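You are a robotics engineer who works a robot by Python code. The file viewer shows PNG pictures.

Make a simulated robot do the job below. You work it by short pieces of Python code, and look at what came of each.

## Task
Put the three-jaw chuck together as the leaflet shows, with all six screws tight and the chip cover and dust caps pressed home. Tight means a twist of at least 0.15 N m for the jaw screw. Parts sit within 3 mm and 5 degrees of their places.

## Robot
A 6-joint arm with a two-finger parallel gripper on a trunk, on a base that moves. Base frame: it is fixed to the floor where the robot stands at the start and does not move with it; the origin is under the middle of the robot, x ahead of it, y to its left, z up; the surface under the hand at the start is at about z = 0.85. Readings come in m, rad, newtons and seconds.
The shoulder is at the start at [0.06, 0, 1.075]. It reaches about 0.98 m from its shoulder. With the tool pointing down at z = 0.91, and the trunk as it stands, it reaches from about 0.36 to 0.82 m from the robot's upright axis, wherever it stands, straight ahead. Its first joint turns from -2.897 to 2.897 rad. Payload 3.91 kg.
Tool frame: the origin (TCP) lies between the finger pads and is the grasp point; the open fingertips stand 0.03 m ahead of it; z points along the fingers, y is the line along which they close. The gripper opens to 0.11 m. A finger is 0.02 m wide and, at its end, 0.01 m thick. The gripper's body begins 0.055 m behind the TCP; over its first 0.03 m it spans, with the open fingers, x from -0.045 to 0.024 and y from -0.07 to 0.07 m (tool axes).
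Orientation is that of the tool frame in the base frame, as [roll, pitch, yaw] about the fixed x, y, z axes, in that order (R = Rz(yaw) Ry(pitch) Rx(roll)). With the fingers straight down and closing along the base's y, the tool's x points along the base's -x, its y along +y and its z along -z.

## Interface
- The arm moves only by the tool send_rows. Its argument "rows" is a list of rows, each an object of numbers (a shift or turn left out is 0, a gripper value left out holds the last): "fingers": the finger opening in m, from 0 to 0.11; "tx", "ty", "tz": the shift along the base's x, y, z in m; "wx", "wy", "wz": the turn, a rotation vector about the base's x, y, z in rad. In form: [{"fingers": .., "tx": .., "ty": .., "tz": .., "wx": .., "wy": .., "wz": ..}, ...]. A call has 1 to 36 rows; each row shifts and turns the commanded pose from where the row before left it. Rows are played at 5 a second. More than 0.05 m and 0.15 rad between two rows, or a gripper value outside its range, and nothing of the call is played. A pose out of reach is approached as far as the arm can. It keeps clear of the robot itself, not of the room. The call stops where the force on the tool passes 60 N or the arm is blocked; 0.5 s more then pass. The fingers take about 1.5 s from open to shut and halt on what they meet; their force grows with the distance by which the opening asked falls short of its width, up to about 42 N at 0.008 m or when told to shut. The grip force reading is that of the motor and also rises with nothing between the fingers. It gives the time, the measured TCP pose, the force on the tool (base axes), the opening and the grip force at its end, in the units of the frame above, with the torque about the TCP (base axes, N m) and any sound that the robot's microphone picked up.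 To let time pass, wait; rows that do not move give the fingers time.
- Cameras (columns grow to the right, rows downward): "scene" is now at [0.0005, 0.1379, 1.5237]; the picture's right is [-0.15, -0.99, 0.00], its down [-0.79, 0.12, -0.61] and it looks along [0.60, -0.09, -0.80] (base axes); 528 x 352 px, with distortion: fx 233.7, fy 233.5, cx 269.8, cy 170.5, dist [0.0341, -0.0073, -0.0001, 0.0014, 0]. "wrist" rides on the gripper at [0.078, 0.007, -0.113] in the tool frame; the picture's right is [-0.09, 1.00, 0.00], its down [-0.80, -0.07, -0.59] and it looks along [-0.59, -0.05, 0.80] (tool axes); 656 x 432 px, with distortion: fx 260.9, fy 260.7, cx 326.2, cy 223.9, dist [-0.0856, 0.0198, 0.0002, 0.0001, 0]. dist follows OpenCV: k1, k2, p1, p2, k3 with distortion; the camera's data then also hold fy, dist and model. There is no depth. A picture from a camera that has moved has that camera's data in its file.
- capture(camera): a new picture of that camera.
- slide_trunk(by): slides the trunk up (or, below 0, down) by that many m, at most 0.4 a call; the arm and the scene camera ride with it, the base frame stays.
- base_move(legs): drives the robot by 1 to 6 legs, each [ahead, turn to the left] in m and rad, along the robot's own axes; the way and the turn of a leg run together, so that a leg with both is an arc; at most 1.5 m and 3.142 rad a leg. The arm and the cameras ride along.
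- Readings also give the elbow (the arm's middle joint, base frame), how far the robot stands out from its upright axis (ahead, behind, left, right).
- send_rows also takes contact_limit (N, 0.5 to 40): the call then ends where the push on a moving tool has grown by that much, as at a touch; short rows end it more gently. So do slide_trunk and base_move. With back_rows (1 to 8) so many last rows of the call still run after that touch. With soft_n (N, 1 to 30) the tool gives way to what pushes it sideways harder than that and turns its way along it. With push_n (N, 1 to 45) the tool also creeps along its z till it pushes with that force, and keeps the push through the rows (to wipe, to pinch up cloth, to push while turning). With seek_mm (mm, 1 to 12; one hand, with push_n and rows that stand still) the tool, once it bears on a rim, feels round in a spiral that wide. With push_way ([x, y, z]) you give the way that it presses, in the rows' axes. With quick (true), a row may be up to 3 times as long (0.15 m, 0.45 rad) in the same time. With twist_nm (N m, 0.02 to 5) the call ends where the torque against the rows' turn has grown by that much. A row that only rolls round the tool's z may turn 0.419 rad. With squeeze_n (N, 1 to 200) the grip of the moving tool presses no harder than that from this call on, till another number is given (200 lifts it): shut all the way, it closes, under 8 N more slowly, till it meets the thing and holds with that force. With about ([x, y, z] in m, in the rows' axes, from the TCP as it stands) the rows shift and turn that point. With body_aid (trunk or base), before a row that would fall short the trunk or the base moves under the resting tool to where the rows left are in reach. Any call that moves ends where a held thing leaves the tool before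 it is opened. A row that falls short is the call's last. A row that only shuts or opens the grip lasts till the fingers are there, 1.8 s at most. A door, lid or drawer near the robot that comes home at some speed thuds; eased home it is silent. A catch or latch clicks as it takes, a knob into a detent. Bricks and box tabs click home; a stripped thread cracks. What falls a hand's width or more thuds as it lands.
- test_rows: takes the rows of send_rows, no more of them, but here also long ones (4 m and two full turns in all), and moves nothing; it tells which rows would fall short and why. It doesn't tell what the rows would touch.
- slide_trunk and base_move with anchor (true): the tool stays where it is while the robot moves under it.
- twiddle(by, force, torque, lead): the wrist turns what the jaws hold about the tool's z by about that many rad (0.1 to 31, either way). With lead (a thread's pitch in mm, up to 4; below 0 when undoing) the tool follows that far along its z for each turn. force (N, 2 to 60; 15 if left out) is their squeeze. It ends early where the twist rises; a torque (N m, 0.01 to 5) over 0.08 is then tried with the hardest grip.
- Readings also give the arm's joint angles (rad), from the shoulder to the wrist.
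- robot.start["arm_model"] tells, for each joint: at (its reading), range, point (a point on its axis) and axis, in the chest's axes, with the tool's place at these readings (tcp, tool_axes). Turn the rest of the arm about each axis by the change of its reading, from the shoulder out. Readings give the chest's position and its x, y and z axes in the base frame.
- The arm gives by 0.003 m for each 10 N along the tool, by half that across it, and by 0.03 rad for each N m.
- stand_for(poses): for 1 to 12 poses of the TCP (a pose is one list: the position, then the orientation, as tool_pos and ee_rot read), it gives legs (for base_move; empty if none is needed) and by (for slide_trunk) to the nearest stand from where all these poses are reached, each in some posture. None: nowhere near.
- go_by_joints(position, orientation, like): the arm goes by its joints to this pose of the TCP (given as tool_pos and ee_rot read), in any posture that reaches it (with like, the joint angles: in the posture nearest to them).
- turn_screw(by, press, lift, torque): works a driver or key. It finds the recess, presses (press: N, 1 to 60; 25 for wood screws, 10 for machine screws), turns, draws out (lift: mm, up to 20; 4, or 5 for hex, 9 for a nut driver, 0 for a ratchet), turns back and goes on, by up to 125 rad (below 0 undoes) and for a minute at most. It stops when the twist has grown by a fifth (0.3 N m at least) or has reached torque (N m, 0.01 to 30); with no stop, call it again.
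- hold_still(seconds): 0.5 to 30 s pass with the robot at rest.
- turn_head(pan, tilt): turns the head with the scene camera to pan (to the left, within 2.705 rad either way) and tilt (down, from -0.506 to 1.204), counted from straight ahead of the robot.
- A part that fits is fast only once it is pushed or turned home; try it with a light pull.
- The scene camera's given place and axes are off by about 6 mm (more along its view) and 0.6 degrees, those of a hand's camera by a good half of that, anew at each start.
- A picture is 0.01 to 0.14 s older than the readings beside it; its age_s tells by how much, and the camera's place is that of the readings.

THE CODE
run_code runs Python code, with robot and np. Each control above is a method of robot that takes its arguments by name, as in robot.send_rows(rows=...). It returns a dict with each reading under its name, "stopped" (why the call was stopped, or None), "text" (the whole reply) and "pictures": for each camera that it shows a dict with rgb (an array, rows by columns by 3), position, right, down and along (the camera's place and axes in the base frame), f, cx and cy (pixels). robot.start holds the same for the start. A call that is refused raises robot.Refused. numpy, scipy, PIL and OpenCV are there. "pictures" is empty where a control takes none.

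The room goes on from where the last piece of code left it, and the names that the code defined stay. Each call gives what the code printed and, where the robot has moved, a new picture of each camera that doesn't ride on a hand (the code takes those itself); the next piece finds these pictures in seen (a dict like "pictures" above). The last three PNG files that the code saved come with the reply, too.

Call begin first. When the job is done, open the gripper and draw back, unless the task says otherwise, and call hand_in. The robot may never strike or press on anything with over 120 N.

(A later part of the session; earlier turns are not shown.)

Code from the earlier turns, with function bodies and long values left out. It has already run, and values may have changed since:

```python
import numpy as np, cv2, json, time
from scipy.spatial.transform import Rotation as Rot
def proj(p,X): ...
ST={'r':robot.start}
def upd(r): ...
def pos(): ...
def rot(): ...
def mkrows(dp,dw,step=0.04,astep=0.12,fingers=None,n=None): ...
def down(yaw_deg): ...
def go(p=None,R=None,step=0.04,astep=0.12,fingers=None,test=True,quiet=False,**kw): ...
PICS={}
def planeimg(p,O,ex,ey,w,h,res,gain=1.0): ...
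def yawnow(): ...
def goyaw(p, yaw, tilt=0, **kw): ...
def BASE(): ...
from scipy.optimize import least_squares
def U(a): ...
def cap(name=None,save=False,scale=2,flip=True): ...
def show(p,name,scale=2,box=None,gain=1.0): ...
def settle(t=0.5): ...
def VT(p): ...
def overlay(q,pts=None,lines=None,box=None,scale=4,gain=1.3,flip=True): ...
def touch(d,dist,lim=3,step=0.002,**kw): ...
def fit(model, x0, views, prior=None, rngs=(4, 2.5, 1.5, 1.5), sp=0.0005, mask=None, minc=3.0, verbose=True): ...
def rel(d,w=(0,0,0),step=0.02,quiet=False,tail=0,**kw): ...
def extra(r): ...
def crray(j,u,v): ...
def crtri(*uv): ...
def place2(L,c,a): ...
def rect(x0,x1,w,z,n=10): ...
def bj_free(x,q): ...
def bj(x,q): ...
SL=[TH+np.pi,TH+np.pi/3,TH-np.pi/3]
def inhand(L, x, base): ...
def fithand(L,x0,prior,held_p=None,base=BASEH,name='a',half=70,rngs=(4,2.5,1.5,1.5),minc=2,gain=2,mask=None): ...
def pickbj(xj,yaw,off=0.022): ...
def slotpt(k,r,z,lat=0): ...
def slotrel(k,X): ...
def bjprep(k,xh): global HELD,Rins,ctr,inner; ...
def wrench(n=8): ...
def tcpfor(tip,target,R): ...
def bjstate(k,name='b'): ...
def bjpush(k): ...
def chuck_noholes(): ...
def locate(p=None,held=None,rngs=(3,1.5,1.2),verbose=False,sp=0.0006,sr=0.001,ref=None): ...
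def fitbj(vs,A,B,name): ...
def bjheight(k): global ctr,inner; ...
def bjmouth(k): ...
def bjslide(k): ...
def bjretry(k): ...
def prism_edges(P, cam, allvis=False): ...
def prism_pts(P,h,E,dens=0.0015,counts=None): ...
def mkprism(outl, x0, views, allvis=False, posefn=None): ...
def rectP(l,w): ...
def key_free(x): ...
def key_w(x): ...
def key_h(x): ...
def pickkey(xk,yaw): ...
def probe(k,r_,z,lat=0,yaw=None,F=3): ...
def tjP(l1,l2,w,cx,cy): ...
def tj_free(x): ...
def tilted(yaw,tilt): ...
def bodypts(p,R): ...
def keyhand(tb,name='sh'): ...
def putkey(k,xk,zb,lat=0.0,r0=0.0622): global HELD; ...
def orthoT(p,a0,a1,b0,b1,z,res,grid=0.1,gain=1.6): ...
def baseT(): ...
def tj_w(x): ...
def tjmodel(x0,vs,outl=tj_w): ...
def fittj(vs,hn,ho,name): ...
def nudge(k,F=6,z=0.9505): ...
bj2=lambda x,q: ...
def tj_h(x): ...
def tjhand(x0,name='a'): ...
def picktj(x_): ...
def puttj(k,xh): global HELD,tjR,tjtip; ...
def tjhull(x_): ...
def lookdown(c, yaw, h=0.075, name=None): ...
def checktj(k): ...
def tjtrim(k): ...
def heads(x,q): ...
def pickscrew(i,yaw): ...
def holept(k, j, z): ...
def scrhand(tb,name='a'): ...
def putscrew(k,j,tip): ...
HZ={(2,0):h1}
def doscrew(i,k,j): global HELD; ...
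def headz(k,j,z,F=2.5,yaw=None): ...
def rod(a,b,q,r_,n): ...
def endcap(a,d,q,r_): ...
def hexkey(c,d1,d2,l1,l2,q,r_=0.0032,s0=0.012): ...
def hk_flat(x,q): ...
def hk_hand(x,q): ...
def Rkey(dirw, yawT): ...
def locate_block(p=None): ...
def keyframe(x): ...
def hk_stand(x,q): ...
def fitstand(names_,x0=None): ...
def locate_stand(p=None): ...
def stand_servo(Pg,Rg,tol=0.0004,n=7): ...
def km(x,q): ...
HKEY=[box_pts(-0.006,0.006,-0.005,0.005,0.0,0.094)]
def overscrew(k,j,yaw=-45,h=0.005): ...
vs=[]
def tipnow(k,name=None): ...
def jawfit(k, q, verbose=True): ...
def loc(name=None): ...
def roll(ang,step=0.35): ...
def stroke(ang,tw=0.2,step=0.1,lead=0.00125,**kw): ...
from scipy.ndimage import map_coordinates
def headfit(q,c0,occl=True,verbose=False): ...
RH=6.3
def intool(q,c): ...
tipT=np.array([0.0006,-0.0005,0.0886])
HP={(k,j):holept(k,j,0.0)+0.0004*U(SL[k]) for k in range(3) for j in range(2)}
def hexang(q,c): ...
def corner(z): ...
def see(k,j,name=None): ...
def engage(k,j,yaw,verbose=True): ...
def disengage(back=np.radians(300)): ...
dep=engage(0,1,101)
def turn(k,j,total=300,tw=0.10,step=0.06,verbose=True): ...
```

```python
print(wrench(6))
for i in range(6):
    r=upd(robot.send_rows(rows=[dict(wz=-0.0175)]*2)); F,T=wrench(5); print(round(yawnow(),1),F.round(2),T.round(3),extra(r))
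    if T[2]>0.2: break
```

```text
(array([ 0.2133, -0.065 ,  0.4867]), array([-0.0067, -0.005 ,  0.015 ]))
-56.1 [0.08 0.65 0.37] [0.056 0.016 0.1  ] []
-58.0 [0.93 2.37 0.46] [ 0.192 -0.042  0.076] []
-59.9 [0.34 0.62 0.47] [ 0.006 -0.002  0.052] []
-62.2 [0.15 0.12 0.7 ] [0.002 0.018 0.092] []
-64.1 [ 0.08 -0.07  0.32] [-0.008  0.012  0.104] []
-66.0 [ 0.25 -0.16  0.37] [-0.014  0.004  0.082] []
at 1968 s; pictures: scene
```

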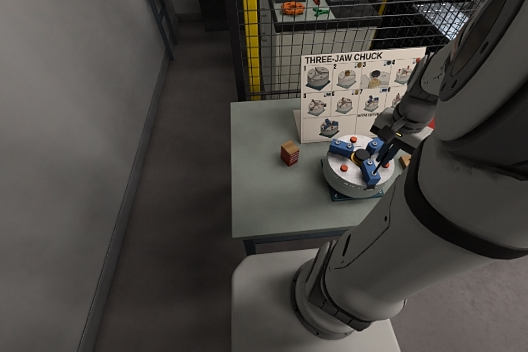

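```python
for i in range(8):
    r=upd(robot.send_rows(rows=[dict(wz=-0.035)]*3,twist_nm=0.2)); t0=r['wrist_torque'][2]; F,T=wrench(4); print(round(yawnow(),1),t0,F.round(2),T.round(3),r['gripper_width'],extra(r))
    if T[2]>0.22: break
q=loc('t1'); jawfit(0,q); print(slotrel(0,q['t']+q['Rt']@tipT))
overlay(VT(PICS['t1']),box=(290,165,370,300),scale=7,gain=1.8).save('ov.png')
```

```text
-72.1 0.18 [-0.08 -0.14  0.49] [-0.012  0.017  0.145] 0.0053 []
-78.4 0.22 [-0.17 -0.27  0.51] [-0.002  0.01   0.14 ] 0.0053 []
-84.2 0.27 [-0.17  0.37  0.53] [0.035 0.088 0.112] 0.0054 []
-90.3 0.29 [-0.12 -0.24  0.48] [-0.005  0.018  0.155] 0.0054 []
-96.6 0.32 [-0.35  0.09  0.53] [0.017 0.12  0.213] 0.0054 []
-102.5 0.32 [-0.06  0.19  0.61] [0.065 0.165 0.252] 0.0054 []
jaw 0 r 63.00 lat 0.26 (was 63.23 0.62)
[82.1  -0.27 30.72]
at 1987 s; pictures: scene, ov.png
```

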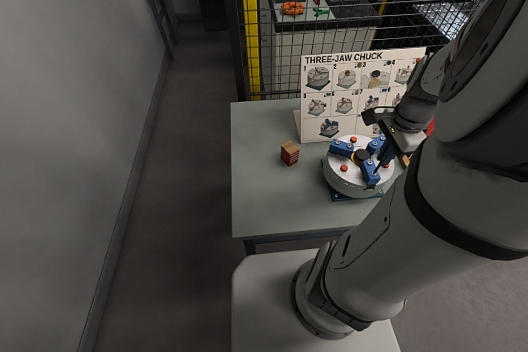

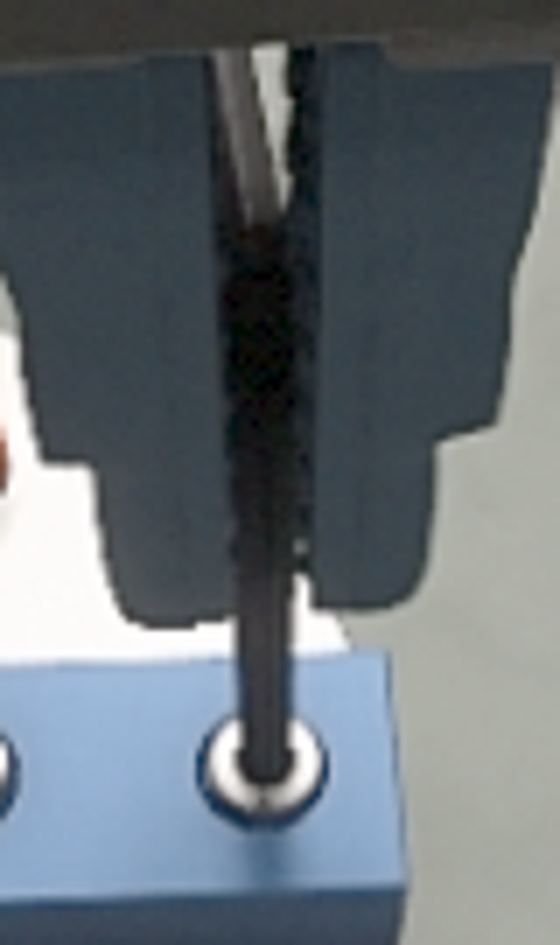

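```python
TQ={(0,1):0.32}; HZ[(0,1)]=35.7
def unload():
    for i in range(8):
        F,T=wrench(3)
        if T[2]<0.035: break
        upd(robot.send_rows(rows=[dict(wz=0.025)]))
    print('unloaded after',i,'T',T.round(3),'F',F.round(2))
    r=rel([0,0,0.006],step=0.002,quiet=True,contact_limit=8); r=rel([0,0,0.008],step=0.004,quiet=True)
unload()
p=cap('kk'); x,_=fit(km,[0,0,0.088,0.0032],[VT(p)],prior=[0.003,0.003,0.01,0.001],sp=1e-5)
print(list(PICS.keys()))
def survey(k,yaw):
    # look at both heads of jaw k from just beside them
    R=down(yaw); c=slotpt(k,0.062,1.105)-0.045*R.apply([1,0,0])
    if pos()[2]<1.10: go(np.r_[pos()[:2],1.105],quiet=True)
    goyaw(c,yaw,quiet=True); settle(); q=loc('sv'); jawfit(k,q); out=[]
    for j in range(2):
        c=headfit(q,holept(k,j,0.960+HZ[(k,j)]/1000),occl=False); HP[(k,j)]=c; z=hexang(q,c); out.append(z); print('head',k,j,slotrel(k,c),'corner %.1f (%.2f)'%(corner(z),abs(z)))
    return np.array(out)
Z0=survey(0,75)+survey(0,0)
print([corner(z) for z in Z0])
```

```text
unloaded after 2 T [ 0.163 -0.05   0.01 ] F [0.73 1.68 0.36]
fit [-0.0003 -0.0001  0.0907  0.0029] n [43] cost/pt 0.03
['a', 'L1', 'L2', 'L3', 'L4', 'L5', 'L6', 'L7', 'S1', 'S2', 'S3', 'C0', 'C1', 'C2', 'C3', 'C4', 'C5', 'C6', 'C7', 'C8', 'C9', 'C10', 'R0', 'R1', 'R2', 'R3', 'R4', 'R5', 'R6', 'R7', 'R8', 'F0', 'F1', 'F2', 'F3', 'B0', 'B1', 'B2', 'B3', 'g', 'hb', 'hb2', 'bs0', 'K0', 'K1', 'K2', 'hk', 'cov', 'D0', 'D1', 'D2', 'E0', 'E1', 'E2', 'E3', 'J0', 'J1', 'J2', 'J3', 'J4', 'J5', 'SLOT', 'slot1', 'M0', 'M1', 'M2', 'M3', 'N0', 'N1', 'N2', 'slot2', 'slot0', 'Y0', 'Y1', 'Y2', 'k0', 'E4', 'Y3', 'Y4', 'k2', 'TR0', 'X0', 'X1', 'X2', 'X3', 'X4', 'Y5', 'Y6', 'M4', 'M5', 'M6', 'M7', 'TR1', 'TL0', 'TL1', 'W0', 'W1', 'W2', 'W3', 'hs0', 'hk0', 'hk1', 'hk2', 'hk3',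 'hk4', 'Z0', 'Z1', 'Z2', 'Z3', 'Z4', 'hk5', 'kl1', 'kl2', 'k0a', 'k0t', 's01', 's01b', 's01c', 'm0', 'm1', 'm2', 'i1', 'i2', 'j1', 'j2', 'i3', 'i4', 'i5', 'i6', 'eng', 't1', 'kk']
jaw 0 r 62.91 lat 0.53 (was 63.00 0.62)
head 0 0 [45.24  0.58 38.34] corner 26.1 (0.13)
head 0 1 [81.16 -0.07 35.73] corner 33.9 (0.18)
jaw 0 r 63.63 lat 0.17 (was 62.91 0.62)
head 0 0 [45.29  0.39 38.34] corner 13.4 (0.22)
head 0 1 [81.13 -0.26 35.73] corner 21.0 (0.18)
[np.float64(17.86439299209227), np.float64(27.601113411193758)]
at 2004 s; pictures: scene
```

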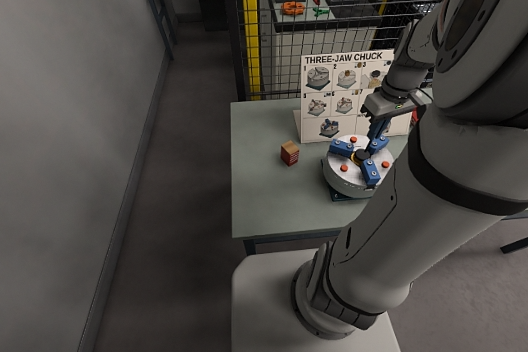

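```python
def keytip(p):
    global tipT
    x,_=fit(km,[-0.0004,tipT[1],0.0895+(tipT[0]-0.0006)/0.39,0.0029],[VT(p)],prior=[0.001,0.001,0.005,0.0003],sp=1e-5,verbose=False)
    return np.array([0.0006+(x[2]-0.0895)*0.39,x[1]-0.00005,0.0886])
print([keytip(PICS[n])*1000 for n in ('kl2','k0a','m0','m1','m2','i4','kk','sv')])
def azim(c): return np.degrees(np.arctan2(c[1]-BASE()[1],c[0]-BASE()[0]))
def rollabout(a,n=4,**kw):
    ab=rot().apply(tipT); ab[2]=0
    return upd(robot.send_rows(rows=[dict(wz=float(a/n))]*n+[{}],about=[float(v) for v in ab],**kw))
def engage(k,j,yaw,search=False):
    R=down(yaw); log=[]
    for h in (0.004,0.0025,0.0013):
        q,e=see(k,j); dp=e+[0,0,h]; dw=(R*Rot.from_matrix(q['Rt']).inv()).as_rotvec()
        if h<0.0035: dw*=0; dp[:2]*=0.7
        elif np.linalg.norm(dw)<0.006: dw*=0
        dp-=Rot.from_rotvec(dw).apply(q['Rt']@tipT)-q['Rt']@tipT
        upd(robot.send_rows(rows=mkrows(dp,dw,0.005,0.08)+[{}]))
    good=0
    for i in range(24):
        r=touch([0,0,-1],0.008,2.5,0.0005); q,e=see(k,j,'eng'); log.append(np.round(e*1000,1).tolist())
        if e[2]>0.0022: break
        if np.linalg.norm(e[:2])<0.00045:
            good+=1
            if search or good>=2:
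                r=rollabout(-np.radians(9),4,push_n=4); q,e=see(k,j,'eng'); log.append('y%.0f %s'%(yawnow(),np.round(e*1000,1).tolist()))
                if e[2]>0.0022: break
                if np.linalg.norm(e[:2])<0.0003: continue
        upd(robot.send_rows(rows=mkrows(np.r_[0.7*e[:2],0.0004],np.zeros(3),0.005)+[{}]))
    print('engage',log,'F',r['contact_force'],'yaw %.1f'%yawnow())
    return e[2]*1000
def over(k,j,yaw):
    c=HP[(k,j)].copy(); c[2]=0.960+HZ[(k,j)]/1000+0.012
    if pos()[2]<1.099: go(np.r_[pos()[:2],1.102],quiet=True)
    goyaw(tcpfor(tipT,c,down(yaw))+[0,0,0.003],yaw,quiet=True); go(tcpfor(tipT,c,down(yaw))-[0,0,0.004],down(yaw),quiet=True)
def startyaw(k,j,cor):
    m=azim(HP[(k,j)])+160; return m-(m-cor)%60
tipT=np.mean([keytip(PICS[n]) for n in ('kk','sv')],0)
y=startyaw(0,0,16+6); print(tipT,y); over(0,0,y); dep=engage(0,0,y,True); print(dep,ST['r']['joint angles'])
```

```text
[array([ 0.5421, -0.524 , 88.6   ]), array([ 0.5178, -0.5569, 88.6   ]), array([ 0.5991, -0.4438, 88.6   ]), array([ 0.6244, -0.3445, 88.6   ]), array([ 0.5899, -0.5426, 88.6   ]), array([ 0.595 , -0.5347, 88.6   ]), array([ 1.058 , -0.1999, 88.6   ]), array([ 0.1176,  1.6807, 88.6   ])]
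[0.0006 0.0007 0.0886] 82.0
engage [[0.6, 0.1, 0.0], [-0.5, -0.5, 0.1], [-0.3, 0.2, 0.2], 'y73 [-0.5, 0.3, 0.5]', [-0.4, 0.4, 0.3], [1.1, -0.2, 0.2], [0.8, -0.6, 0.9], [-0.3, -0.4, 0.2], [0.0, 0.9, 0.1], [-0.4, -0.1, 0.2], 'y64 [-0.5, -0.4, 0.4]', [-0.5, -0.3, 0.2], [0.7, 0.1, 0.3], [-0.3, 0.4, 0.3], [-0.6, -0.5, 0.4], [-0.3, 0.5, 0.2], [0.7, -0.8, 5.0]] F [-0.3, 1.0, 0.5] yaw 64.3
5.035019264999385 [0.536, -0.005, 0.0, 2.208, -0.002, 0.939, -1.916]
at 2039 s; pictures: scene
```

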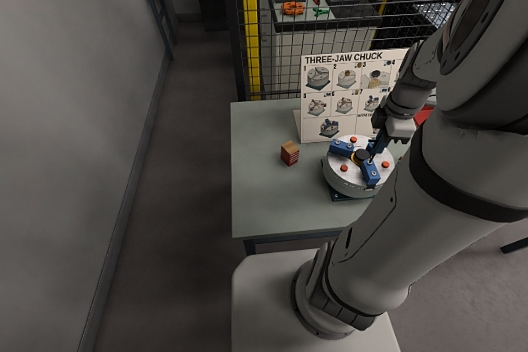

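```python
q,e=see(0,0); print(intool(q,HP[(0,0)]))
tipT=keytip(PICS['kk'])
def turn(k,j,tw=0.10,step=0.07,qend=2.72):
    done=0; stop=None
    while True:
        q7=ST['r']['joint angles'][6]; a=min(36*step,qend-q7)
        if a<0.05: break
        r=stroke(a,tw=tw,step=step,lead=0,push_n=4); done+=np.degrees(r['joint angles'][6]-q7)
        if r['stopped']:
            r2=upd(robot.send_rows(rows=[dict(wz=-0.03)]*2)); F,T=wrench(4); done+=3.4
            if T[2]>0.045: stop=r['stopped']; break
            print('false stop',T.round(3),r['stopped'][:60])
    HZ[(k,j)]-=1.25*done/360
    q,e=see(k,j,'seat'); print('turned %.0f'%done,'tip',slotrel(k,q['t']+q['Rt']@tipT),'head in tool',intool(q,HP[(k,j)]).round(2),'HZ %.2f'%HZ[(k,j)],'F',r['contact_force'],'yaw %.1f'%yawnow(),'SEATED' if stop else '')
    return stop
def finish(k,j,goal=0.30):
    log=[]
    while ST['r']['joint angles'][6]<2.8:
        r=upd(robot.send_rows(rows=[dict(wz=-0.035)]*3,twist_nm=0.3)); t0=r['wrist_torque'][2]; F,T=wrench(2); log.append((round(yawnow()),t0,round(float(T[2]),2))); HZ[(k,j)]-=0.02
        if len(log)>=2 and (log[-1][1]+log[-2][1])/2>=goal-0.015 or t0>goal+0.07: TQ[(k,j)]=(log[-1][1]+log[-2][1])/2 if len(log)>1 else t0; break
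        if len(log)>14: break
    print('finish',log,'w',ST['r']['gripper_width'])
    return (k,j) in TQ
def again(k,j):
    global tipT
    y=yawnow(); F,T=wrench(2)
    if T[2]>0.04: unload(); y=yawnow()-2
    else: roll(0.04); rel([0,0,0.011],step=0.003,quiet=True)
    y1=startyaw(k,j,y+2); m=azim(HP[(k,j)])-np.degrees(ST['r']['joint angles'][6]); yn=yawnow(); yn+=360*round((m-yn)/360)
    roll(np.radians(y1-yn))
    return engage(k,j,y1)
st=turn(0,0)
if not st:
    dep=again(0,0)
    if dep>2.2: st=turn(0,0)
```

```text
[ 1.0595 -0.2085 83.5415]
turned 266 tip [44.55 -0.24 32.17] head in tool [ 0.87 -0.25 83.35] HZ 37.39 F [-2.7, 0.6, 3.5] yaw 157.9 
engage [[-0.8, 0.4, 0.1], [0.1, -0.0, 1.1], [0.1, 0.0, 5.1]] F [0.3, -0.7, 0.8] yaw 100.4
turned 302 tip [44.06 -0.47 31.26] head in tool [ 0.69 -0.07 83.48] HZ 36.34 F [-0.4, -0.4, 4.2] yaw 158.6
at 2085 s; pictures: scene
```

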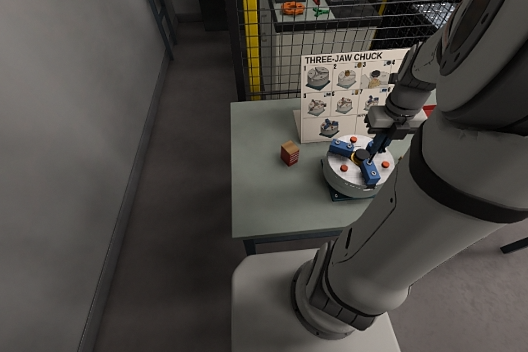

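```python
tipT=np.array([0.0009,-0.0002,0.0886])
dep=again(0,0)
if dep>2.2:
    st=turn(0,0)
    if st: print(finish(0,0))
q=loc('t2'); jawfit(0,q); print(slotrel(0,q['t']+q['Rt']@tipT))
show(PICS['t2'],'t2',scale=5,box=(230,200,430,350),gain=1.3)
```

```text
engage [[0.0, 0.1, 5.0]] F [0.4, -0.5, 0.2] yaw 100.9
turned 169 tip [45.05 -0.96 30.93] head in tool [ 0.25 -0.47 83.74] HZ 35.75 F [-0.4, -0.1, 0.8] yaw -67.6 SEATED
finish [(-74, 0.14, 0.14), (-80, 0.22, 0.18), (-86, 0.22, 0.16), (-91, 0.25, 0.23), (-97, 0.32, 0.25)] w 0.0055
True
jaw 0 r 62.27 lat 0.11 (was 63.63 0.62)
[45.02 -0.63 30.93]
at 2118 s; pictures: scene, t2.png
```

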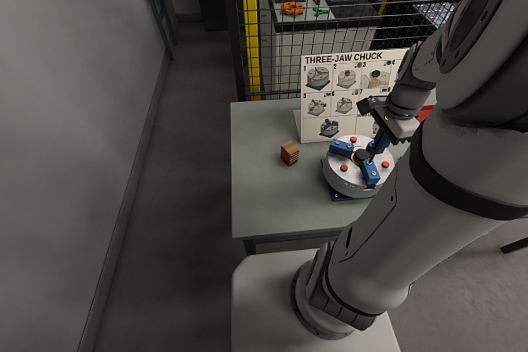

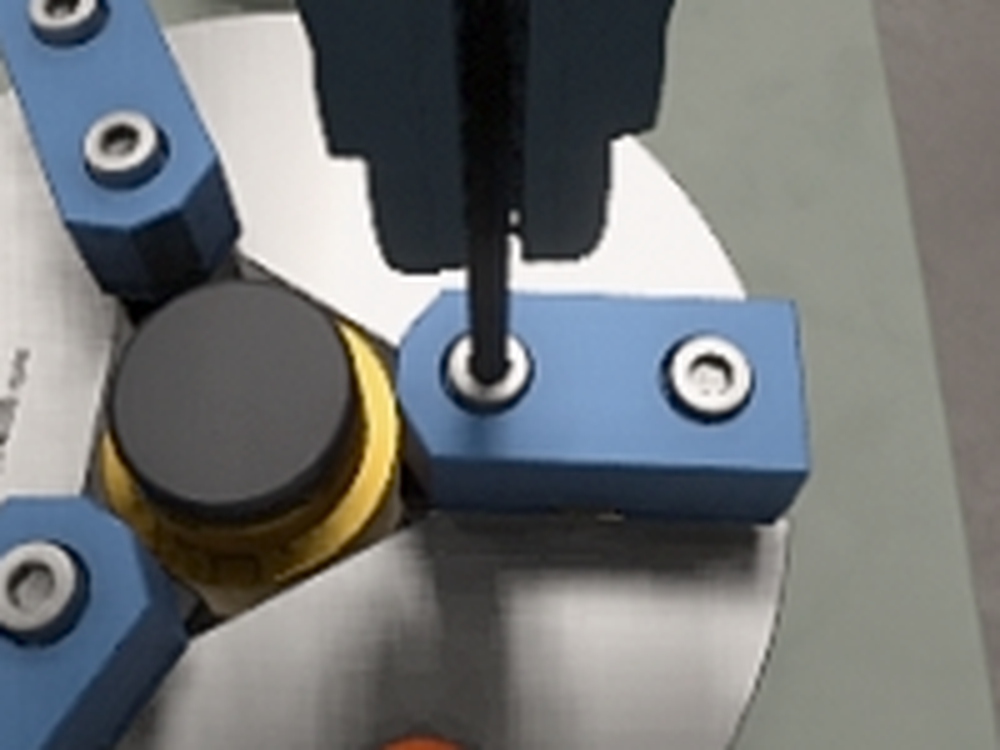

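```python
def retip():
    global tipT
    T=[]
    for i in range(2):
        t=keytip(cap('kk'))
        if abs(t[0]-0.0006)<0.0015 and abs(t[1]+0.0004)<0.001: T.append(t)
    if T: tipT=np.mean(T,0)
    print('tipT',tipT*1000,len(T))
def drive(k,j,cor):
    y=startyaw(k,j,cor+3); over(k,j,y); dep=engage(k,j,y,True)
    for s in range(5):
        if dep<2.2: print('not engaged'); return False
        st=turn(k,j)
        if st and finish(k,j): break
        dep=again(k,j)
    q=loc('t2'); jawfit(k,q); print('done',k,j,slotrel(k,q['t']+q['Rt']@tipT),TQ.get((k,j)))
    return (k,j) in TQ
unload(); retip()
Z1=survey(1,0)+survey(1,-100); print([corner(z) for z in Z1])
ok=drive(1,1,corner(Z1[1]))
show(cap('t2'),'t2',scale=5,box=(230,200,430,350),gain=1.3)
```

```text
unloaded after 2 T [-0.117  0.057  0.017] F [-0.6  -1.56  0.83]
 t=2125.1 p [0.4603 0.2661 1.0806] rpy [-3.137  0.013  1.482] F [0.6, -0.3, -3.7] T [-0.06, -0.02, 0.0] w 0.0055 g 41.3 ["stopped in row 3: the force on the tool changed by as much as was asked; the commanded pose now lies on the row's line, as far along as the tool got"]
tipT [-0.6462 -0.3077 88.6   ] 2
jaw 1 r 61.35 lat -0.12 (was 60.74 0.11)
head 1 0 [43.6   0.37 38.4 ] corner 34.5 (0.16)
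head 1 1 [79.46 -0.12 38.06] corner 4.3 (0.11)
jaw 1 r 61.51 lat -0.07 (was 61.35 0.11)
head 1 0 [43.5  0.2 38.4] corner 34.0 (0.08)
head 1 1 [79.71 -0.19 38.06] corner 2.2 (0.24)
[np.float64(34.30314528014355), np.float64(2.830697220615118)]
engage [[-0.3, -0.6, -0.3], [-0.3, 0.0, 0.4], 'y117 [-0.3, -0.0, 4.6]'] F [0.0, 0.1, 5.9] yaw 116.7
turned 304 tip [79.63 -1.23 32.66] head in tool [-0.6  -0.41 84.25] HZ 36.98 F [0.8, 1.7, 4.2] yaw 172.6 
engage [[0.3, 0.1, 0.1], [0.1, -0.1, 4.5]] F [0.3, 0.5, 0.7] yaw 114.5
turned 302 tip [78.9  -1.16 31.08] head in tool [ 0.53 -0.6  83.71] HZ 35.93 F [-1.1, 2.4, 3.8] yaw 172.8 
engage [[0.5, 0.2, -0.4], [-0.1, 0.4, -0.4], [0.5, 0.1, -0.4], [-0.4, 0.4, -0.4], [0.4, 0.1, -0.3], 'y106 [0.3, -1.0, 0.6]', [0.3, -1.0, 0.4], [-0.5, 0.4, -0.2], [0.3, 0.0, -0.2], 'y97 [0.2, 0.1, -0.3]', [0.1, 0.1, -0.3], 'y88 [0.4, -0.0, -0.2]', [0.4, -0.0, -0.2], 'y79 [0.2, 0.1, -0.1]', [0.2, 0.2, -0.2], 'y70 [0.1, 0.2, -0.3]', [-0.1, -0.2, 0.0], 'y61 [-0.5, -0.1, 0.7]', [0.1, -0.2, 0.3], 'y52 [0.1, 0.2, -0.4]', [-0.1, -0.0, -0.2], 'y43 [-0.5, -0.7, -0.4]', [-0.6, -0.7, -0.3], [-0.6, -0.6, -0.1], [0.7, 0.8, -0.6], [0.2, -0.3, -0.8], 'y34 [0.5, -0.2, -0.7]', [0.5, -0.2, -0.7], [-0.6, 0.0, -0.6], [0.6, 0.8, -0.6], [0.1, -0.2, -0.5], 'y25 [-0.0, 0.1, -0.4]', [-0.3, -0.4, -0.1], [-0.5, -0.3, 0.0]] F [0.2, -0.3, 0.4] yaw 25.1
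not engaged
at 2253 s; pictures: scene, t2.png
```

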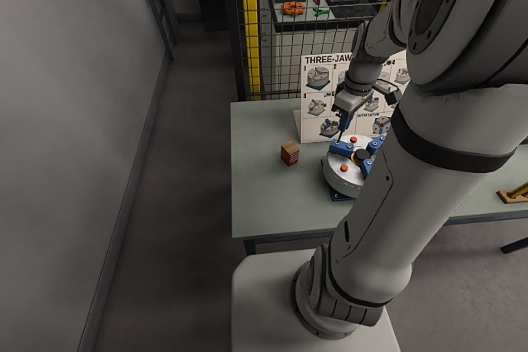

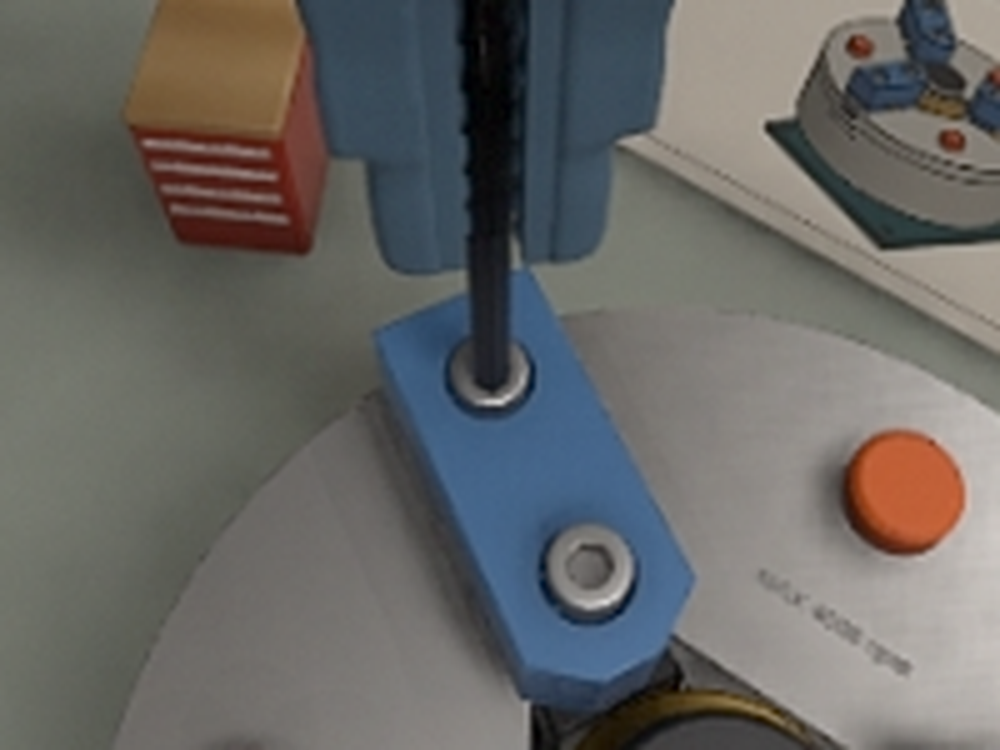

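```python
def again(k,j):
    y=yawnow(); F,T=wrench(2)
    if T[2]>0.04: unload(); y=yawnow()-2
    else: roll(0.04); rel([0,0,0.012],step=0.003,quiet=True)
    y1=startyaw(k,j,y+2); m=azim(HP[(k,j)])-np.degrees(ST['r']['joint angles'][6]); yn=yawnow(); yn+=360*round((m-yn)/360)
    roll(np.radians(y1-yn)); retip()
    return engage(k,j,y1)
rel([0,0,0.012],quiet=True); retip(); HZ[(1,1)]=36.15
Z1=survey(1,0)+survey(1,-100); print([corner(z) for z in Z1])
ok=drive(1,1,corner(Z1[1]))
show(cap('t2'),'t2',scale=5,box=(230,200,430,350),gain=1.3)
```

```text
tipT [ 0.4595 -0.5241 88.6   ] 2
jaw 1 r 61.28 lat -0.08 (was 61.51 0.11)
head 1 0 [43.56  0.33 38.4 ] corner 43.6 (0.17)
head 1 1 [79.41 -0.02 36.18] corner 22.1 (0.11)
jaw 1 r 61.26 lat -0.14 (was 61.28 0.11)
head 1 0 [43.51  0.08 38.4 ] corner 47.3 (0.12)
head 1 1 [79.57 -0.32 36.18] corner 17.7 (0.31)
[np.float64(45.10060820363701), np.float64(18.802758568392306)]
engage [[0.8, -0.2, -0.0], [0.3, -1.2, -0.0], [-0.3, 0.0, 0.5], 'y73 [-0.3, -0.2, 5.4]'] F [-1.1, -0.5, 5.7] yaw 72.7
turned 68 tip [79.02  0.08 31.15] head in tool [ 0.25 -0.39 83.8 ] HZ 35.91 F [-0.6, -0.3, 0.2] yaw 5.2 SEATED
finish [(-1, 0.13, 0.11), (-7, 0.15, 0.14), (-13, 0.17, 0.14), (-19, 0.23, 0.19), (-25, 0.21, 0.18), (-31, 0.3, 0.19), (-37, 0.31, 0.27)] w 0.0054
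jaw 1 r 61.54 lat 0.12 (was 61.26 0.11)
done 1 1 [79.09  0.34 30.98] 0.305
at 2294 s; pictures: scene, t2.png
```

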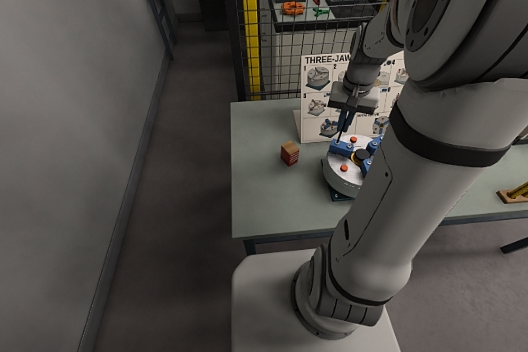

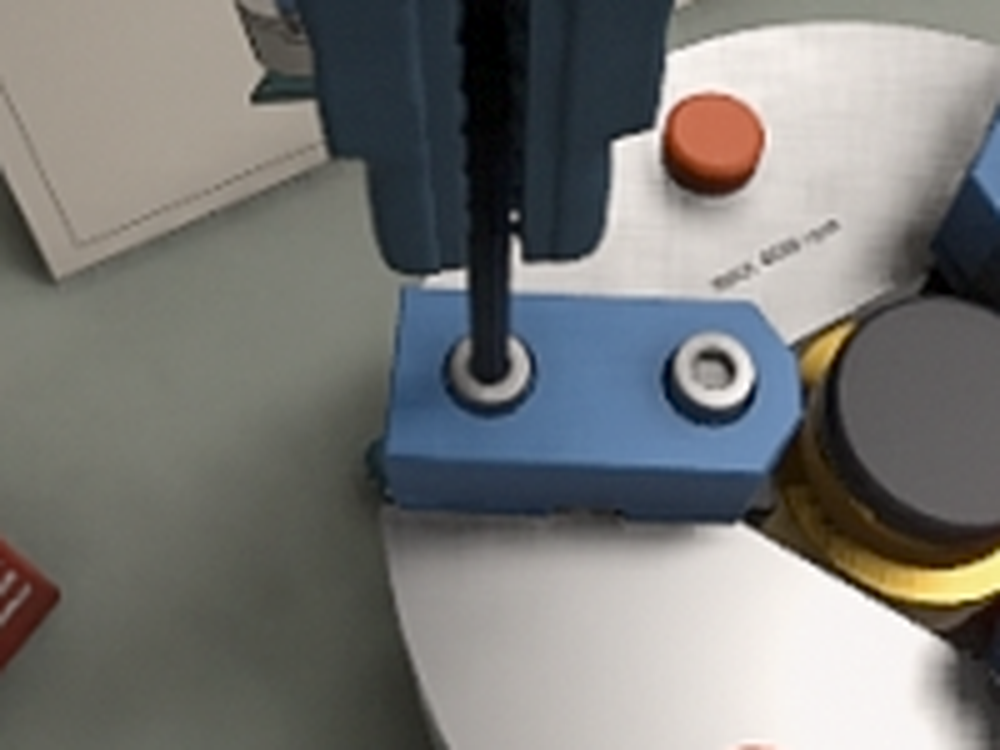

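```python
unload(); retip()
Z1=survey(1,0)+survey(1,100); print([corner(z) for z in Z1])
ok=drive(1,0,corner(Z1[0]))
show(cap('t2'),'t2',scale=5,box=(230,200,430,350),gain=1.3)
```

```text
unloaded after 2 T [-0.023  0.01   0.003] F [-0.07 -0.36  0.55]
tipT [ 0.4943 -0.1905 88.6   ] 2
jaw 1 r 61.86 lat 0.07 (was 61.54 0.11)
head 1 0 [44.05  0.45 38.4 ] corner 46.3 (0.21)
head 1 1 [79.98 -0.04 35.81] corner 29.7 (0.12)
jaw 1 r 62.02 lat 0.10 (was 61.86 0.11)
head 1 0 [44.3   0.39 38.4 ] corner 35.3 (0.06)
head 1 1 [80.19 -0.11 35.81] corner 31.3 (0.00)
[np.float64(44.1799350470009), np.float64(29.75160771858648)]
engage [[-0.2, 0.0, 0.4], 'y98 [0.0, 0.1, 3.2]'] F [0.8, -0.2, 1.5] yaw 98.2
turned 289 tip [44.67 -0.64 32.44] head in tool [ 0.28  0.11 83.64] HZ 37.37 F [2.3, -0.7, 4.9] yaw 169.1 
tipT [ 0.4943 -0.1905 88.6   ] 0
engage [[-0.1, 0.1, 4.6]] F [0.6, -0.5, 1.3] yaw 110.8
turned 303 tip [44.24 -0.96 31.29] head in tool [ 0.38 -0.13 83.54] HZ 36.32 F [0.4, -0.2, 5.4] yaw 168.5 
tipT [ 0.3126 -0.3796 88.6   ] 2
engage [[-0.0, 0.1, 0.2], [-0.1, -0.0, 0.8], 'y102 [-0.1, 0.0, 2.7]'] F [0.3, -0.1, 1.3] yaw 101.9
turned 143 tip [44.    0.63 30.74] head in tool [ 0.58 -0.37 83.48] HZ 35.82 F [-0.5, -0.8, 0.6] yaw -41.0 SEATED
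finish [(-47, 0.15, 0.09), (-53, 0.19, 0.11), (-59, 0.2, 0.17), (-65, 0.21, 0.18), (-71, 0.25, 0.16), (-77, 0.28, 0.19), (-83, 0.27, 0.21), (-89, 0.31, 0.18)] w 0.0053
jaw 1 r 61.85 lat -0.15 (was 62.02 0.11)
done 1 0 [43.99  0.71 31.37] 0.29000000000000004
at 2396 s; pictures: scene, t2.png
```

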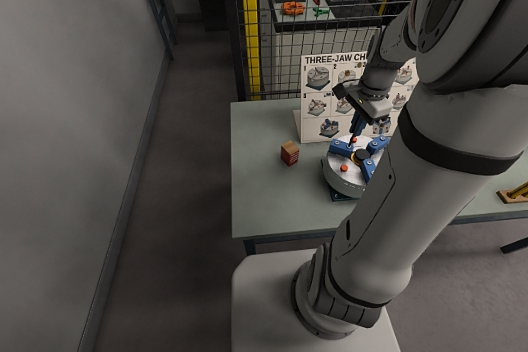

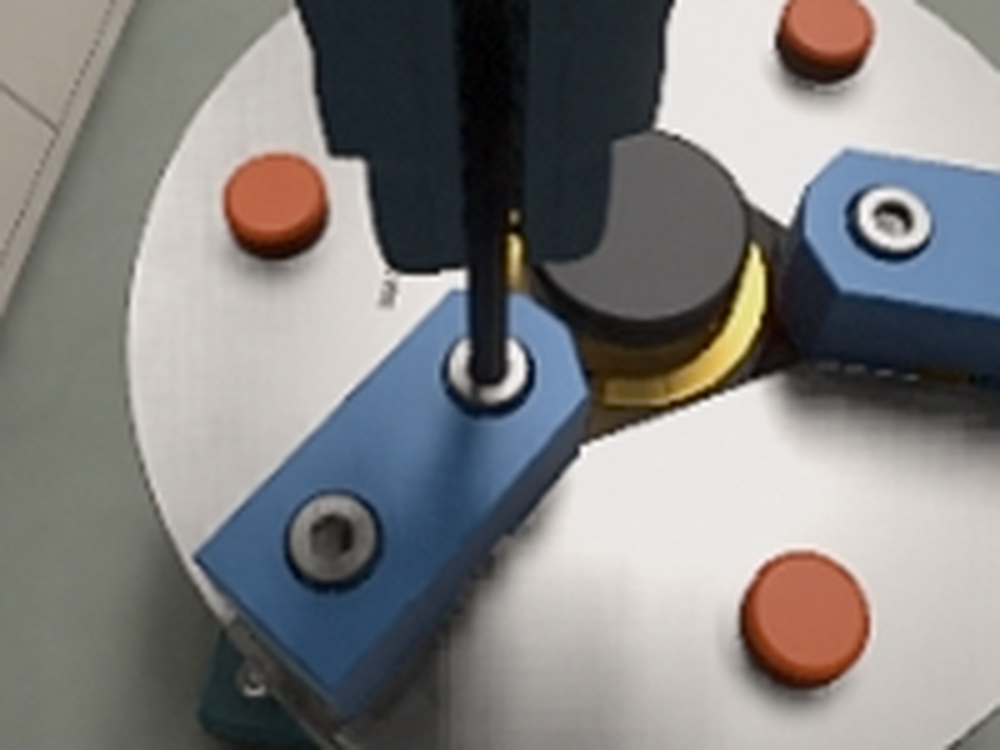

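```python
unload(); retip()
Z1=survey(2,0)+survey(2,-120); print([corner(z) for z in Z1])
ok=drive(2,1,corner(Z1[1]))
show(cap('t2'),'t2',scale=5,box=(230,200,430,350),gain=1.3)
```

```text
unloaded after 1 T [-0.083  0.023  0.023] F [-0.21 -1.13  0.67]
 t=2400.9 p [0.5341 0.2855 1.0807] rpy [-3.131  0.004  1.601] F [-1.3, -0.4, -1.8] T [-0.01, 0.07, 0.08] w 0.0053 g 41.4 ["stopped in row 3: the force on the tool changed by as much as was asked; the commanded pose now lies on the row's line, as far along as the tool got"]
tipT [ 0.3642 -0.2411 88.6   ] 2
jaw 2 r 64.11 lat -0.61 (was 62.98 -0.83)
head 2 0 [45.91 -0.22 38.65] corner 25.4 (0.10)
head 2 1 [81.87 -0.39 38.61] corner 14.3 (0.21)
jaw 2 r 64.19 lat -0.77 (was 64.11 -0.83)
head 2 0 [45.91  0.29 38.65] corner 20.2 (0.39)
head 2 1 [81.75 -0.11 38.61] corner 30.7 (0.14)
[np.float64(21.25611801950948), np.float64(20.143071232372726)]
engage [[0.1, 0.2, 0.6], 'y74 [-0.3, 0.3, 0.8]', [-0.2, -0.7, 1.9], [-0.2, -0.5, 5.4]] F [0.3, 2.2, 1.2] yaw 74.2
turned 278 tip [82.54 -1.12 32.33] head in tool [ 1.23 -0.38 83.29] HZ 37.61 F [0.5, 1.9, 5.4] yaw 156.0 
tipT [ 0.3642 -0.2411 88.6   ] 0
engage [[0.2, -0.8, 1.8], [0.2, -0.8, 1.9], [0.2, 0.1, 1.2], [0.3, 1.1, 1.1], [-0.2, 0.3, 1.1], 'y89 [-0.4, 0.4, 0.9]', [-0.6, 0.2, 0.9], [0.0, -0.6, 1.5], [0.0, -0.5, 1.4], [0.1, 0.5, 1.1], [-0.0, -0.5, 1.3], [0.2, 0.6, 0.8], [-0.0, -0.8, 1.6], [0.0, -0.7, 1.6], [-0.8, 0.9, 1.0], [0.4, 0.5, 0.7], [-0.1, -0.7, 1.5], [-0.0, 0.4, 0.9], 'y80 [-0.4, 0.5, 0.9]', [0.1, 0.4, 0.7], 'y71 [0.1, 0.3, 1.0]', [0.4, 0.3, 0.7], [-0.1, -0.6, 1.1], [0.1, 0.5, 0.8], [-0.1, 0.0, 0.7], 'y62 [-0.4, 0.1, 0.7]', [-0.1, -0.4, 0.8], 'y53 [-0.3, -0.7, 1.5]', [-0.3, -0.8, 1.6]] F [0.2, 0.4, 0.6] yaw 53.3
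not engaged
at 2501 s; pictures: scene, t2.png
```

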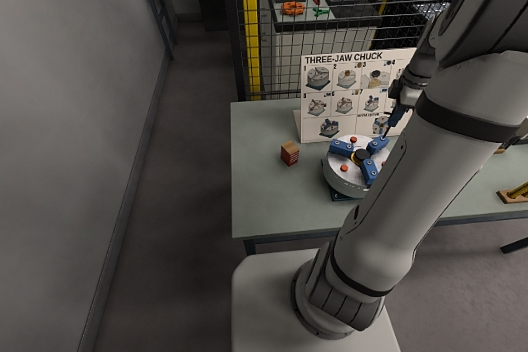

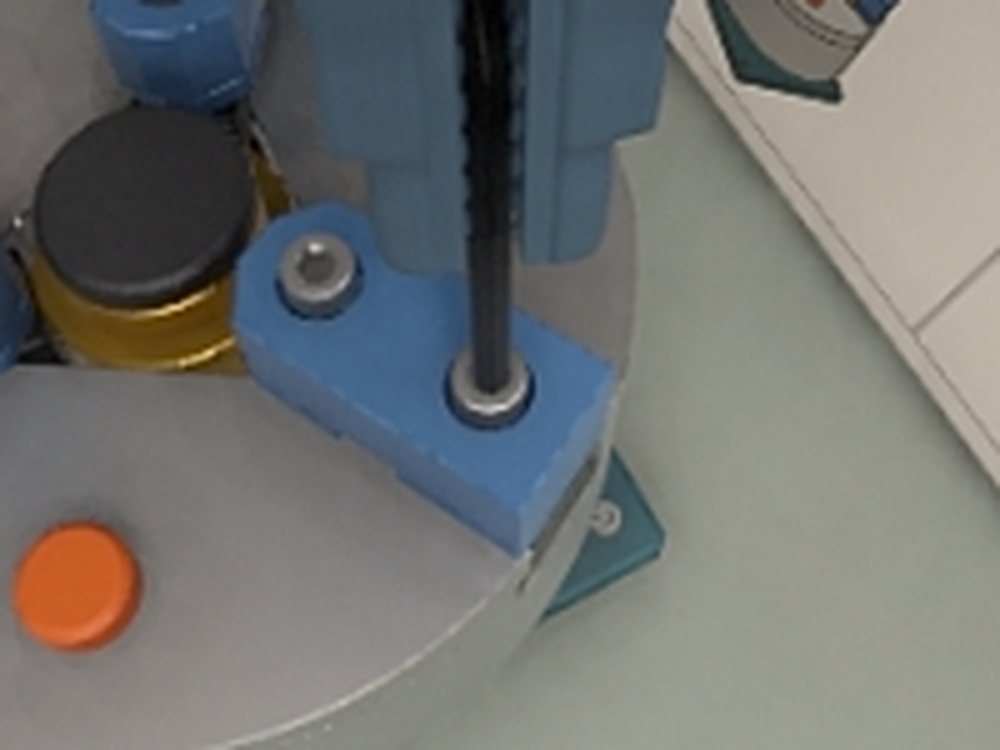

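```python
def retip(seated=None):
    global tipT
    T=[]
    if seated is not None: tipT=np.r_[0.7*seated[:2]/1000+0.3*tipT[:2],0.0886]
    for i in range(2):
        t=keytip(cap('kk'))
        if np.linalg.norm(t-tipT)<(0.0008 if seated is not None else 0.0016): T.append(t)
    if T: tipT=np.mean(T,0)
    print('tipT',tipT*1000,len(T))
def again(k,j):
    q,e=see(k,j); s=intool(q,HP[(k,j)])
    y=yawnow(); F,T=wrench(2)
    if T[2]>0.04: unload(); y=yawnow()-2
    else: roll(0.04); rel([0,0,0.012],step=0.003,quiet=True)
    retip(s)
    y1=startyaw(k,j,y+2); m=azim(HP[(k,j)])-np.degrees(ST['r']['joint angles'][6]); yn=yawnow(); yn+=360*round((m-yn)/360)
    roll(np.radians(y1-yn))
    return engage(k,j,y1)
rel([0,0,0.014],quiet=True); retip(np.array([1.23,-0.38,0])); 
Z1=survey(2,0)+survey(2,-120); print([corner(z) for z in Z1])
ok=drive(2,1,corner(Z1[1]))
show(cap('t2'),'t2',scale=5,box=(230,200,430,350),gain=1.3)
```

```text
tipT [ 0.8515 -0.5985 88.6   ] 2
jaw 2 r 64.89 lat -0.62 (was 64.19 -0.83)
head 2 0 [46.73 -0.12 38.65] corner 2.1 (0.02)
head 2 1 [82.55 -0.49 37.65] corner 10.4 (0.23)
jaw 2 r 64.87 lat -0.96 (was 64.89 -0.83)
head 2 0 [46.59  0.31 38.65] corner 19.4 (0.48)
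head 2 1 [82.52 -0.38 37.65] corner 15.8 (0.16)
[np.float64(18.988069007129425), np.float64(12.599467347230949)]
engage [[0.1, -0.8, 0.7], [-0.3, -0.1, 5.4]] F [0.1, 0.4, 1.4] yaw 75.5
turned 279 tip [82.38 -0.53 31.29] head in tool [ 0.69 -0.11 83.21] HZ 36.64 F [0.9, 0.2, 3.0] yaw 156.3 
tipT [ 0.6564 -0.5049 88.6   ] 2
engage [[-0.1, -0.5, 2.7]] F [1.7, 1.1, -1.0] yaw 98.4
turned 140 tip [82.01 -0.82 31.06] head in tool [ 0.39 -0.54 83.47] HZ 36.16 F [-0.1, -0.1, 0.6] yaw -41.3 SEATED
finish [(-47, 0.14, 0.09), (-53, 0.18, 0.11), (-59, 0.17, 0.17), (-65, 0.21, 0.2), (-72, 0.28, 0.14), (-77, 0.21, 0.18), (-84, 0.29, 0.21), (-89, 0.31, 0.3)] w 0.0054
jaw 2 r 64.43 lat -0.47 (was 64.87 -0.83)
done 2 1 [81.89 -0.65 31.19] 0.3
at 2574 s; pictures: scene, t2.png
```

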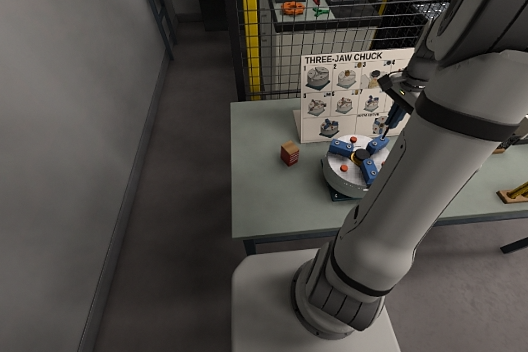

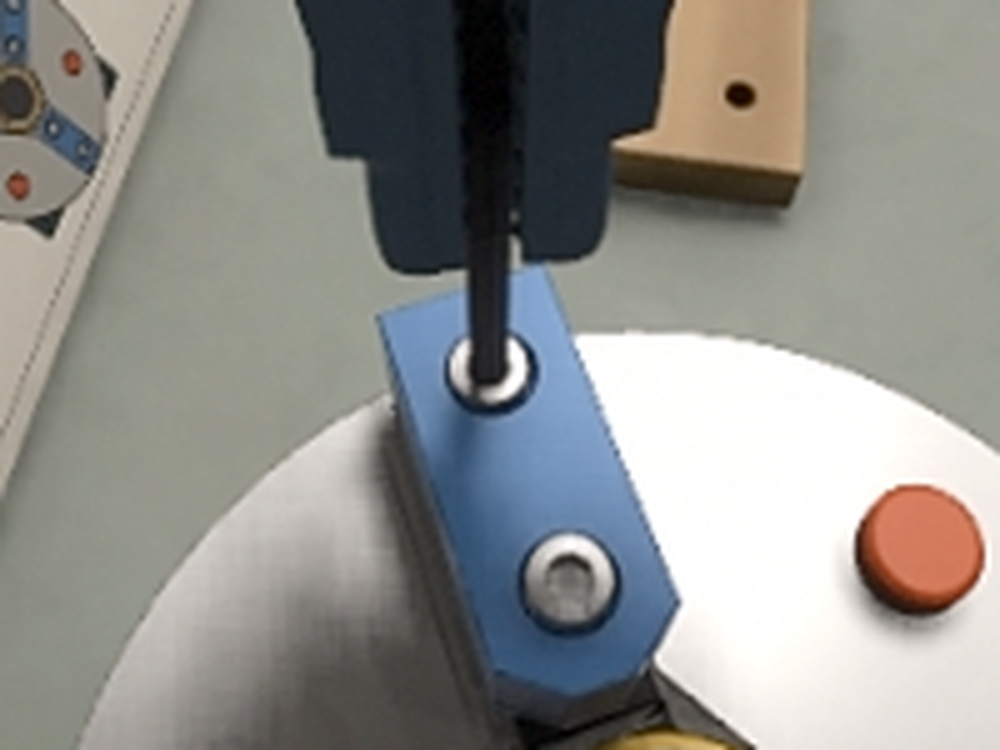

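```python
unload(); retip()
Z1=survey(2,-120); print([corner(z) for z in Z1])
ok=drive(2,0,19.5)
show(cap('t2'),'t2',scale=5,box=(230,200,430,350),gain=1.3)
```

```text
unloaded after 3 T [-0.003  0.03  -0.01 ] F [-0.17  0.07  0.  ]
tipT [ 0.4316 -0.1244 88.6   ] 2
jaw 2 r 64.68 lat -0.59 (was 64.43 -0.83)
head 2 0 [46.48  0.49 38.65] corner 19.2 (0.49)
head 2 1 [82.37 -0.24 36.03] corner 37.2 (0.16)
[np.float64(19.227861593215508), np.float64(37.237914483932755)]
engage [[0.1, 0.1, 1.2], 'y73 [-0.1, -0.4, 4.6]'] F [1.1, 0.5, 0.6] yaw 73.5
turned 275 tip [47.39 -0.73 32.42] head in tool [ 0.6  -0.14 83.32] HZ 37.67 F [-0.4, -0.4, 6.9] yaw 158.5 
tipT [ 0.3604 -0.3719 88.6   ] 2
engage [[-0.2, -0.4, 1.8], [-0.2, -0.5, 5.6]] F [0.2, 0.4, -0.2] yaw 100.5
turned 302 tip [47.84 -0.1  31.59] head in tool [ 0.43 -0.17 83.54] HZ 36.62 F [0.2, -0.2, 3.4] yaw 158.6 
tipT [ 0.4373 -0.3912 88.6   ] 2
engage [[-0.2, -0.4, 1.9], [-0.7, 0.7, 0.9], [0.3, 0.7, 0.8], [-0.1, -0.5, 5.8]] F [0.7, -0.6, 0.8] yaw 100.8
false stop [0.02  0.015 0.042] stopped in row 36: the torque grew by the amount asked; the 
turned 156 tip [47.38 -0.12 31.03] head in tool [ 0.53 -0.32 83.52] HZ 36.08 F [-0.7, 0.3, 1.3] yaw -55.2 SEATED
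finish [(-61, 0.23, 0.09), (-68, 0.2, 0.2), (-73, 0.22, 0.16), (-79, 0.29, 0.23), (-86, 0.29, 0.26)] w 0.0052
jaw 2 r 65.73 lat -0.32 (was 64.68 -0.83)
done 2 0 [47.22 -0.09 31.3 ] 0.29
at 2686 s; pictures: scene, t2.png
```

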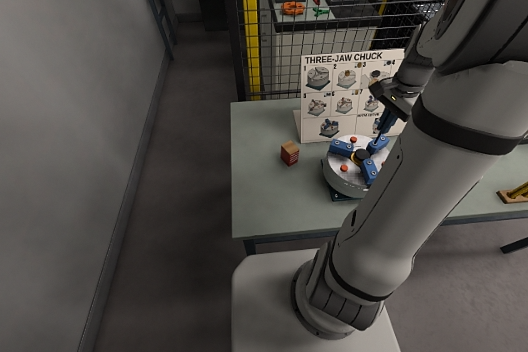

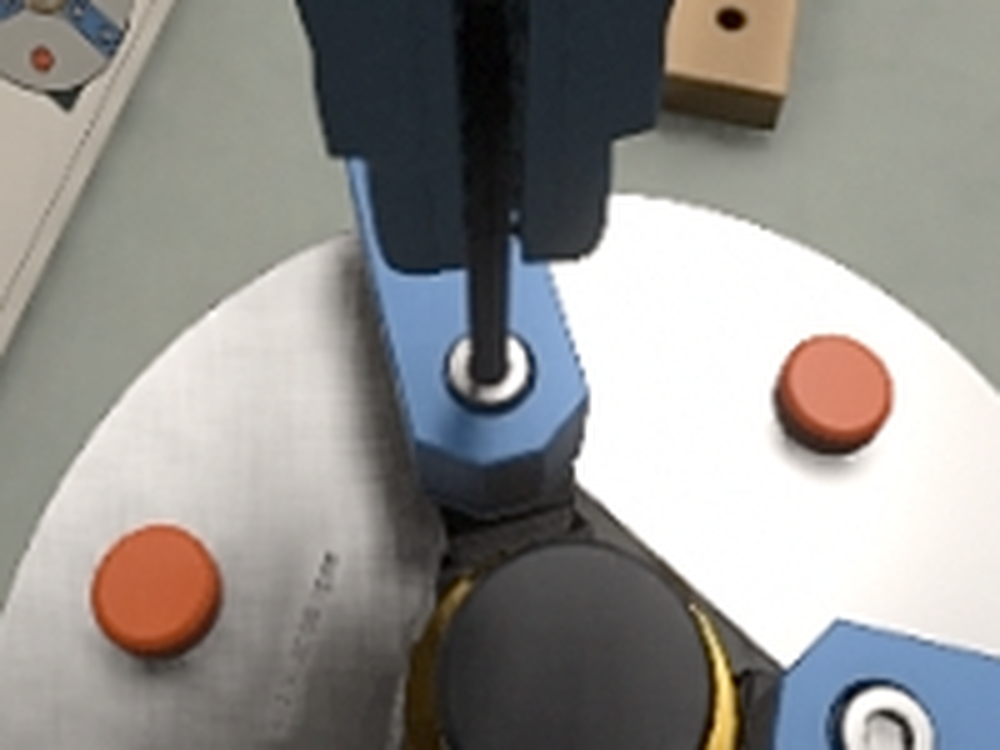

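```python
unload(); retip()
def recheck(k,j,yaws):
    Z=sum(survey(k,y) for y in yaws); cor=corner(Z[j])
    y=startyaw(k,j,cor+3)-60; over(k,j,y); dep=engage(k,j,y,True); log=[]
    if dep>2.2:
        upd(robot.send_rows(rows=[{}]*4,push_n=4))
        for i in range(14):
            r=upd(robot.send_rows(rows=[dict(wz=-0.025)]*2,twist_nm=0.3)); log.append((round(yawnow()),r['wrist_torque'][2]))
            if r['wrist_torque'][2]>=0.24: break
        print('recheck',k,j,log,wrench(2)[1].round(2)); unload()
    else: rel([0,0,0.014],quiet=True)
    retip()
recheck(2,1,(-120,0))
```

```text
unloaded after 1 T [-0.027  0.03   0.023] F [-0.69 -0.5   0.37]
 t=2690.6 p [0.5149 0.2088 1.0822] rpy [-3.139  0.003  1.671] F [-1.1, 0.3, -1.1] T [0.03, 0.03, 0.03] w 0.0052 g 42.3 ["stopped in row 3: the force on the tool changed by as much as was asked; the commanded pose now lies on the row's line, as far along as the tool got"]
tipT [ 0.5206 -0.2349 88.6   ] 2
jaw 2 r 65.46 lat -0.77 (was 65.73 -0.83)
head 2 0 [47.16  0.31 36.01] corner 43.7 (0.40)
head 2 1 [83.09 -0.26 36.03] corner 43.2 (0.08)
jaw 2 r 65.45 lat -0.44 (was 65.46 -0.83)
head 2 0 [47.24  0.08 36.01] corner 31.0 (0.08)
head 2 1 [83.11 -0.29 36.03] corner 38.0 (0.31)
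engage [[-0.4, -0.3, 5.7]] F [-0.6, -0.3, 0.7] yaw 41.8
recheck 2 1 [(39, 0.05), (37, 0.02), (33, 0.03), (31, 0.27)] [-0.05  0.    0.22]
unloaded after 2 T [-0.02  -0.063  0.017] F [ 1.14 -0.27  4.99]
tipT [ 0.5206 -0.2349 88.6   ] 0
at 2718 s; pictures: scene
```

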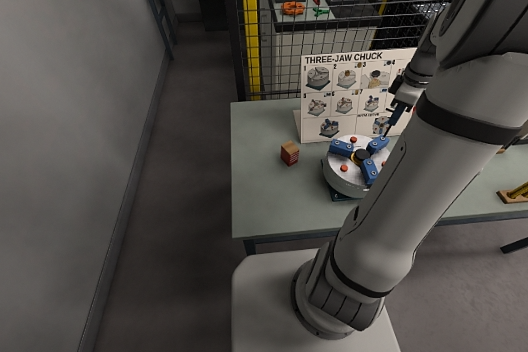

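```python
recheck(1,1,(0,-100))
recheck(0,1,(0,75))
```

```text
jaw 1 r 61.54 lat 0.05 (was 61.85 0.11)
head 1 0 [43.82  0.45 35.69] corner 36.4 (0.06)
head 1 1 [79.67  0.07 35.81] corner 37.1 (0.13)
jaw 1 r 61.67 lat 0.11 (was 61.54 0.11)
head 1 0 [43.84  0.32 35.69] corner 41.0 (0.46)
head 1 1 [79.99 -0.04 35.81] corner 29.6 (0.31)
engage [[-0.2, 0.9, -0.5], [0.2, 0.0, 2.2], 'y26 [0.2, 0.0, 4.2]'] F [0.0, -0.6, 3.1] yaw 25.5
recheck 1 1 [(23, 0.27)] [-0.06 -0.03  0.22]
unloaded after 2 T [-0.05  -0.107  0.017] F [ 1.13 -0.32  2.78]
tipT [ 0.7876 -0.4223 88.6   ] 2
jaw 0 r 62.10 lat 0.08 (was 62.27 0.62)
head 0 0 [43.64  0.35 35.69] corner 29.4 (0.11)
head 0 1 [79.56 -0.32 35.73] corner 25.4 (0.14)
jaw 0 r 61.34 lat 0.47 (was 62.10 0.62)
head 0 0 [43.74  0.52 35.69] corner 37.5 (0.13)
head 0 1 [79.66 -0.08 35.73] corner 44.7 (0.07)
engage [[0.6, 0.3, -0.2], [0.7, 0.3, -0.3], [0.1, 0.1, 0.3], 'y24 [-0.0, -0.1, 3.0]'] F [0.3, -1.5, 1.1] yaw 23.9
recheck 0 1 [(21, 0.02), (19, 0.19), (16, 0.3)] [-0.22  0.16  0.26]
unloaded after 2 T [-0.107  0.027  0.   ] F [-0.4  -1.07  3.17]
tipT [ 1.2608 -0.4705 88.6   ] 2
at 2773 s; pictures: scene
```

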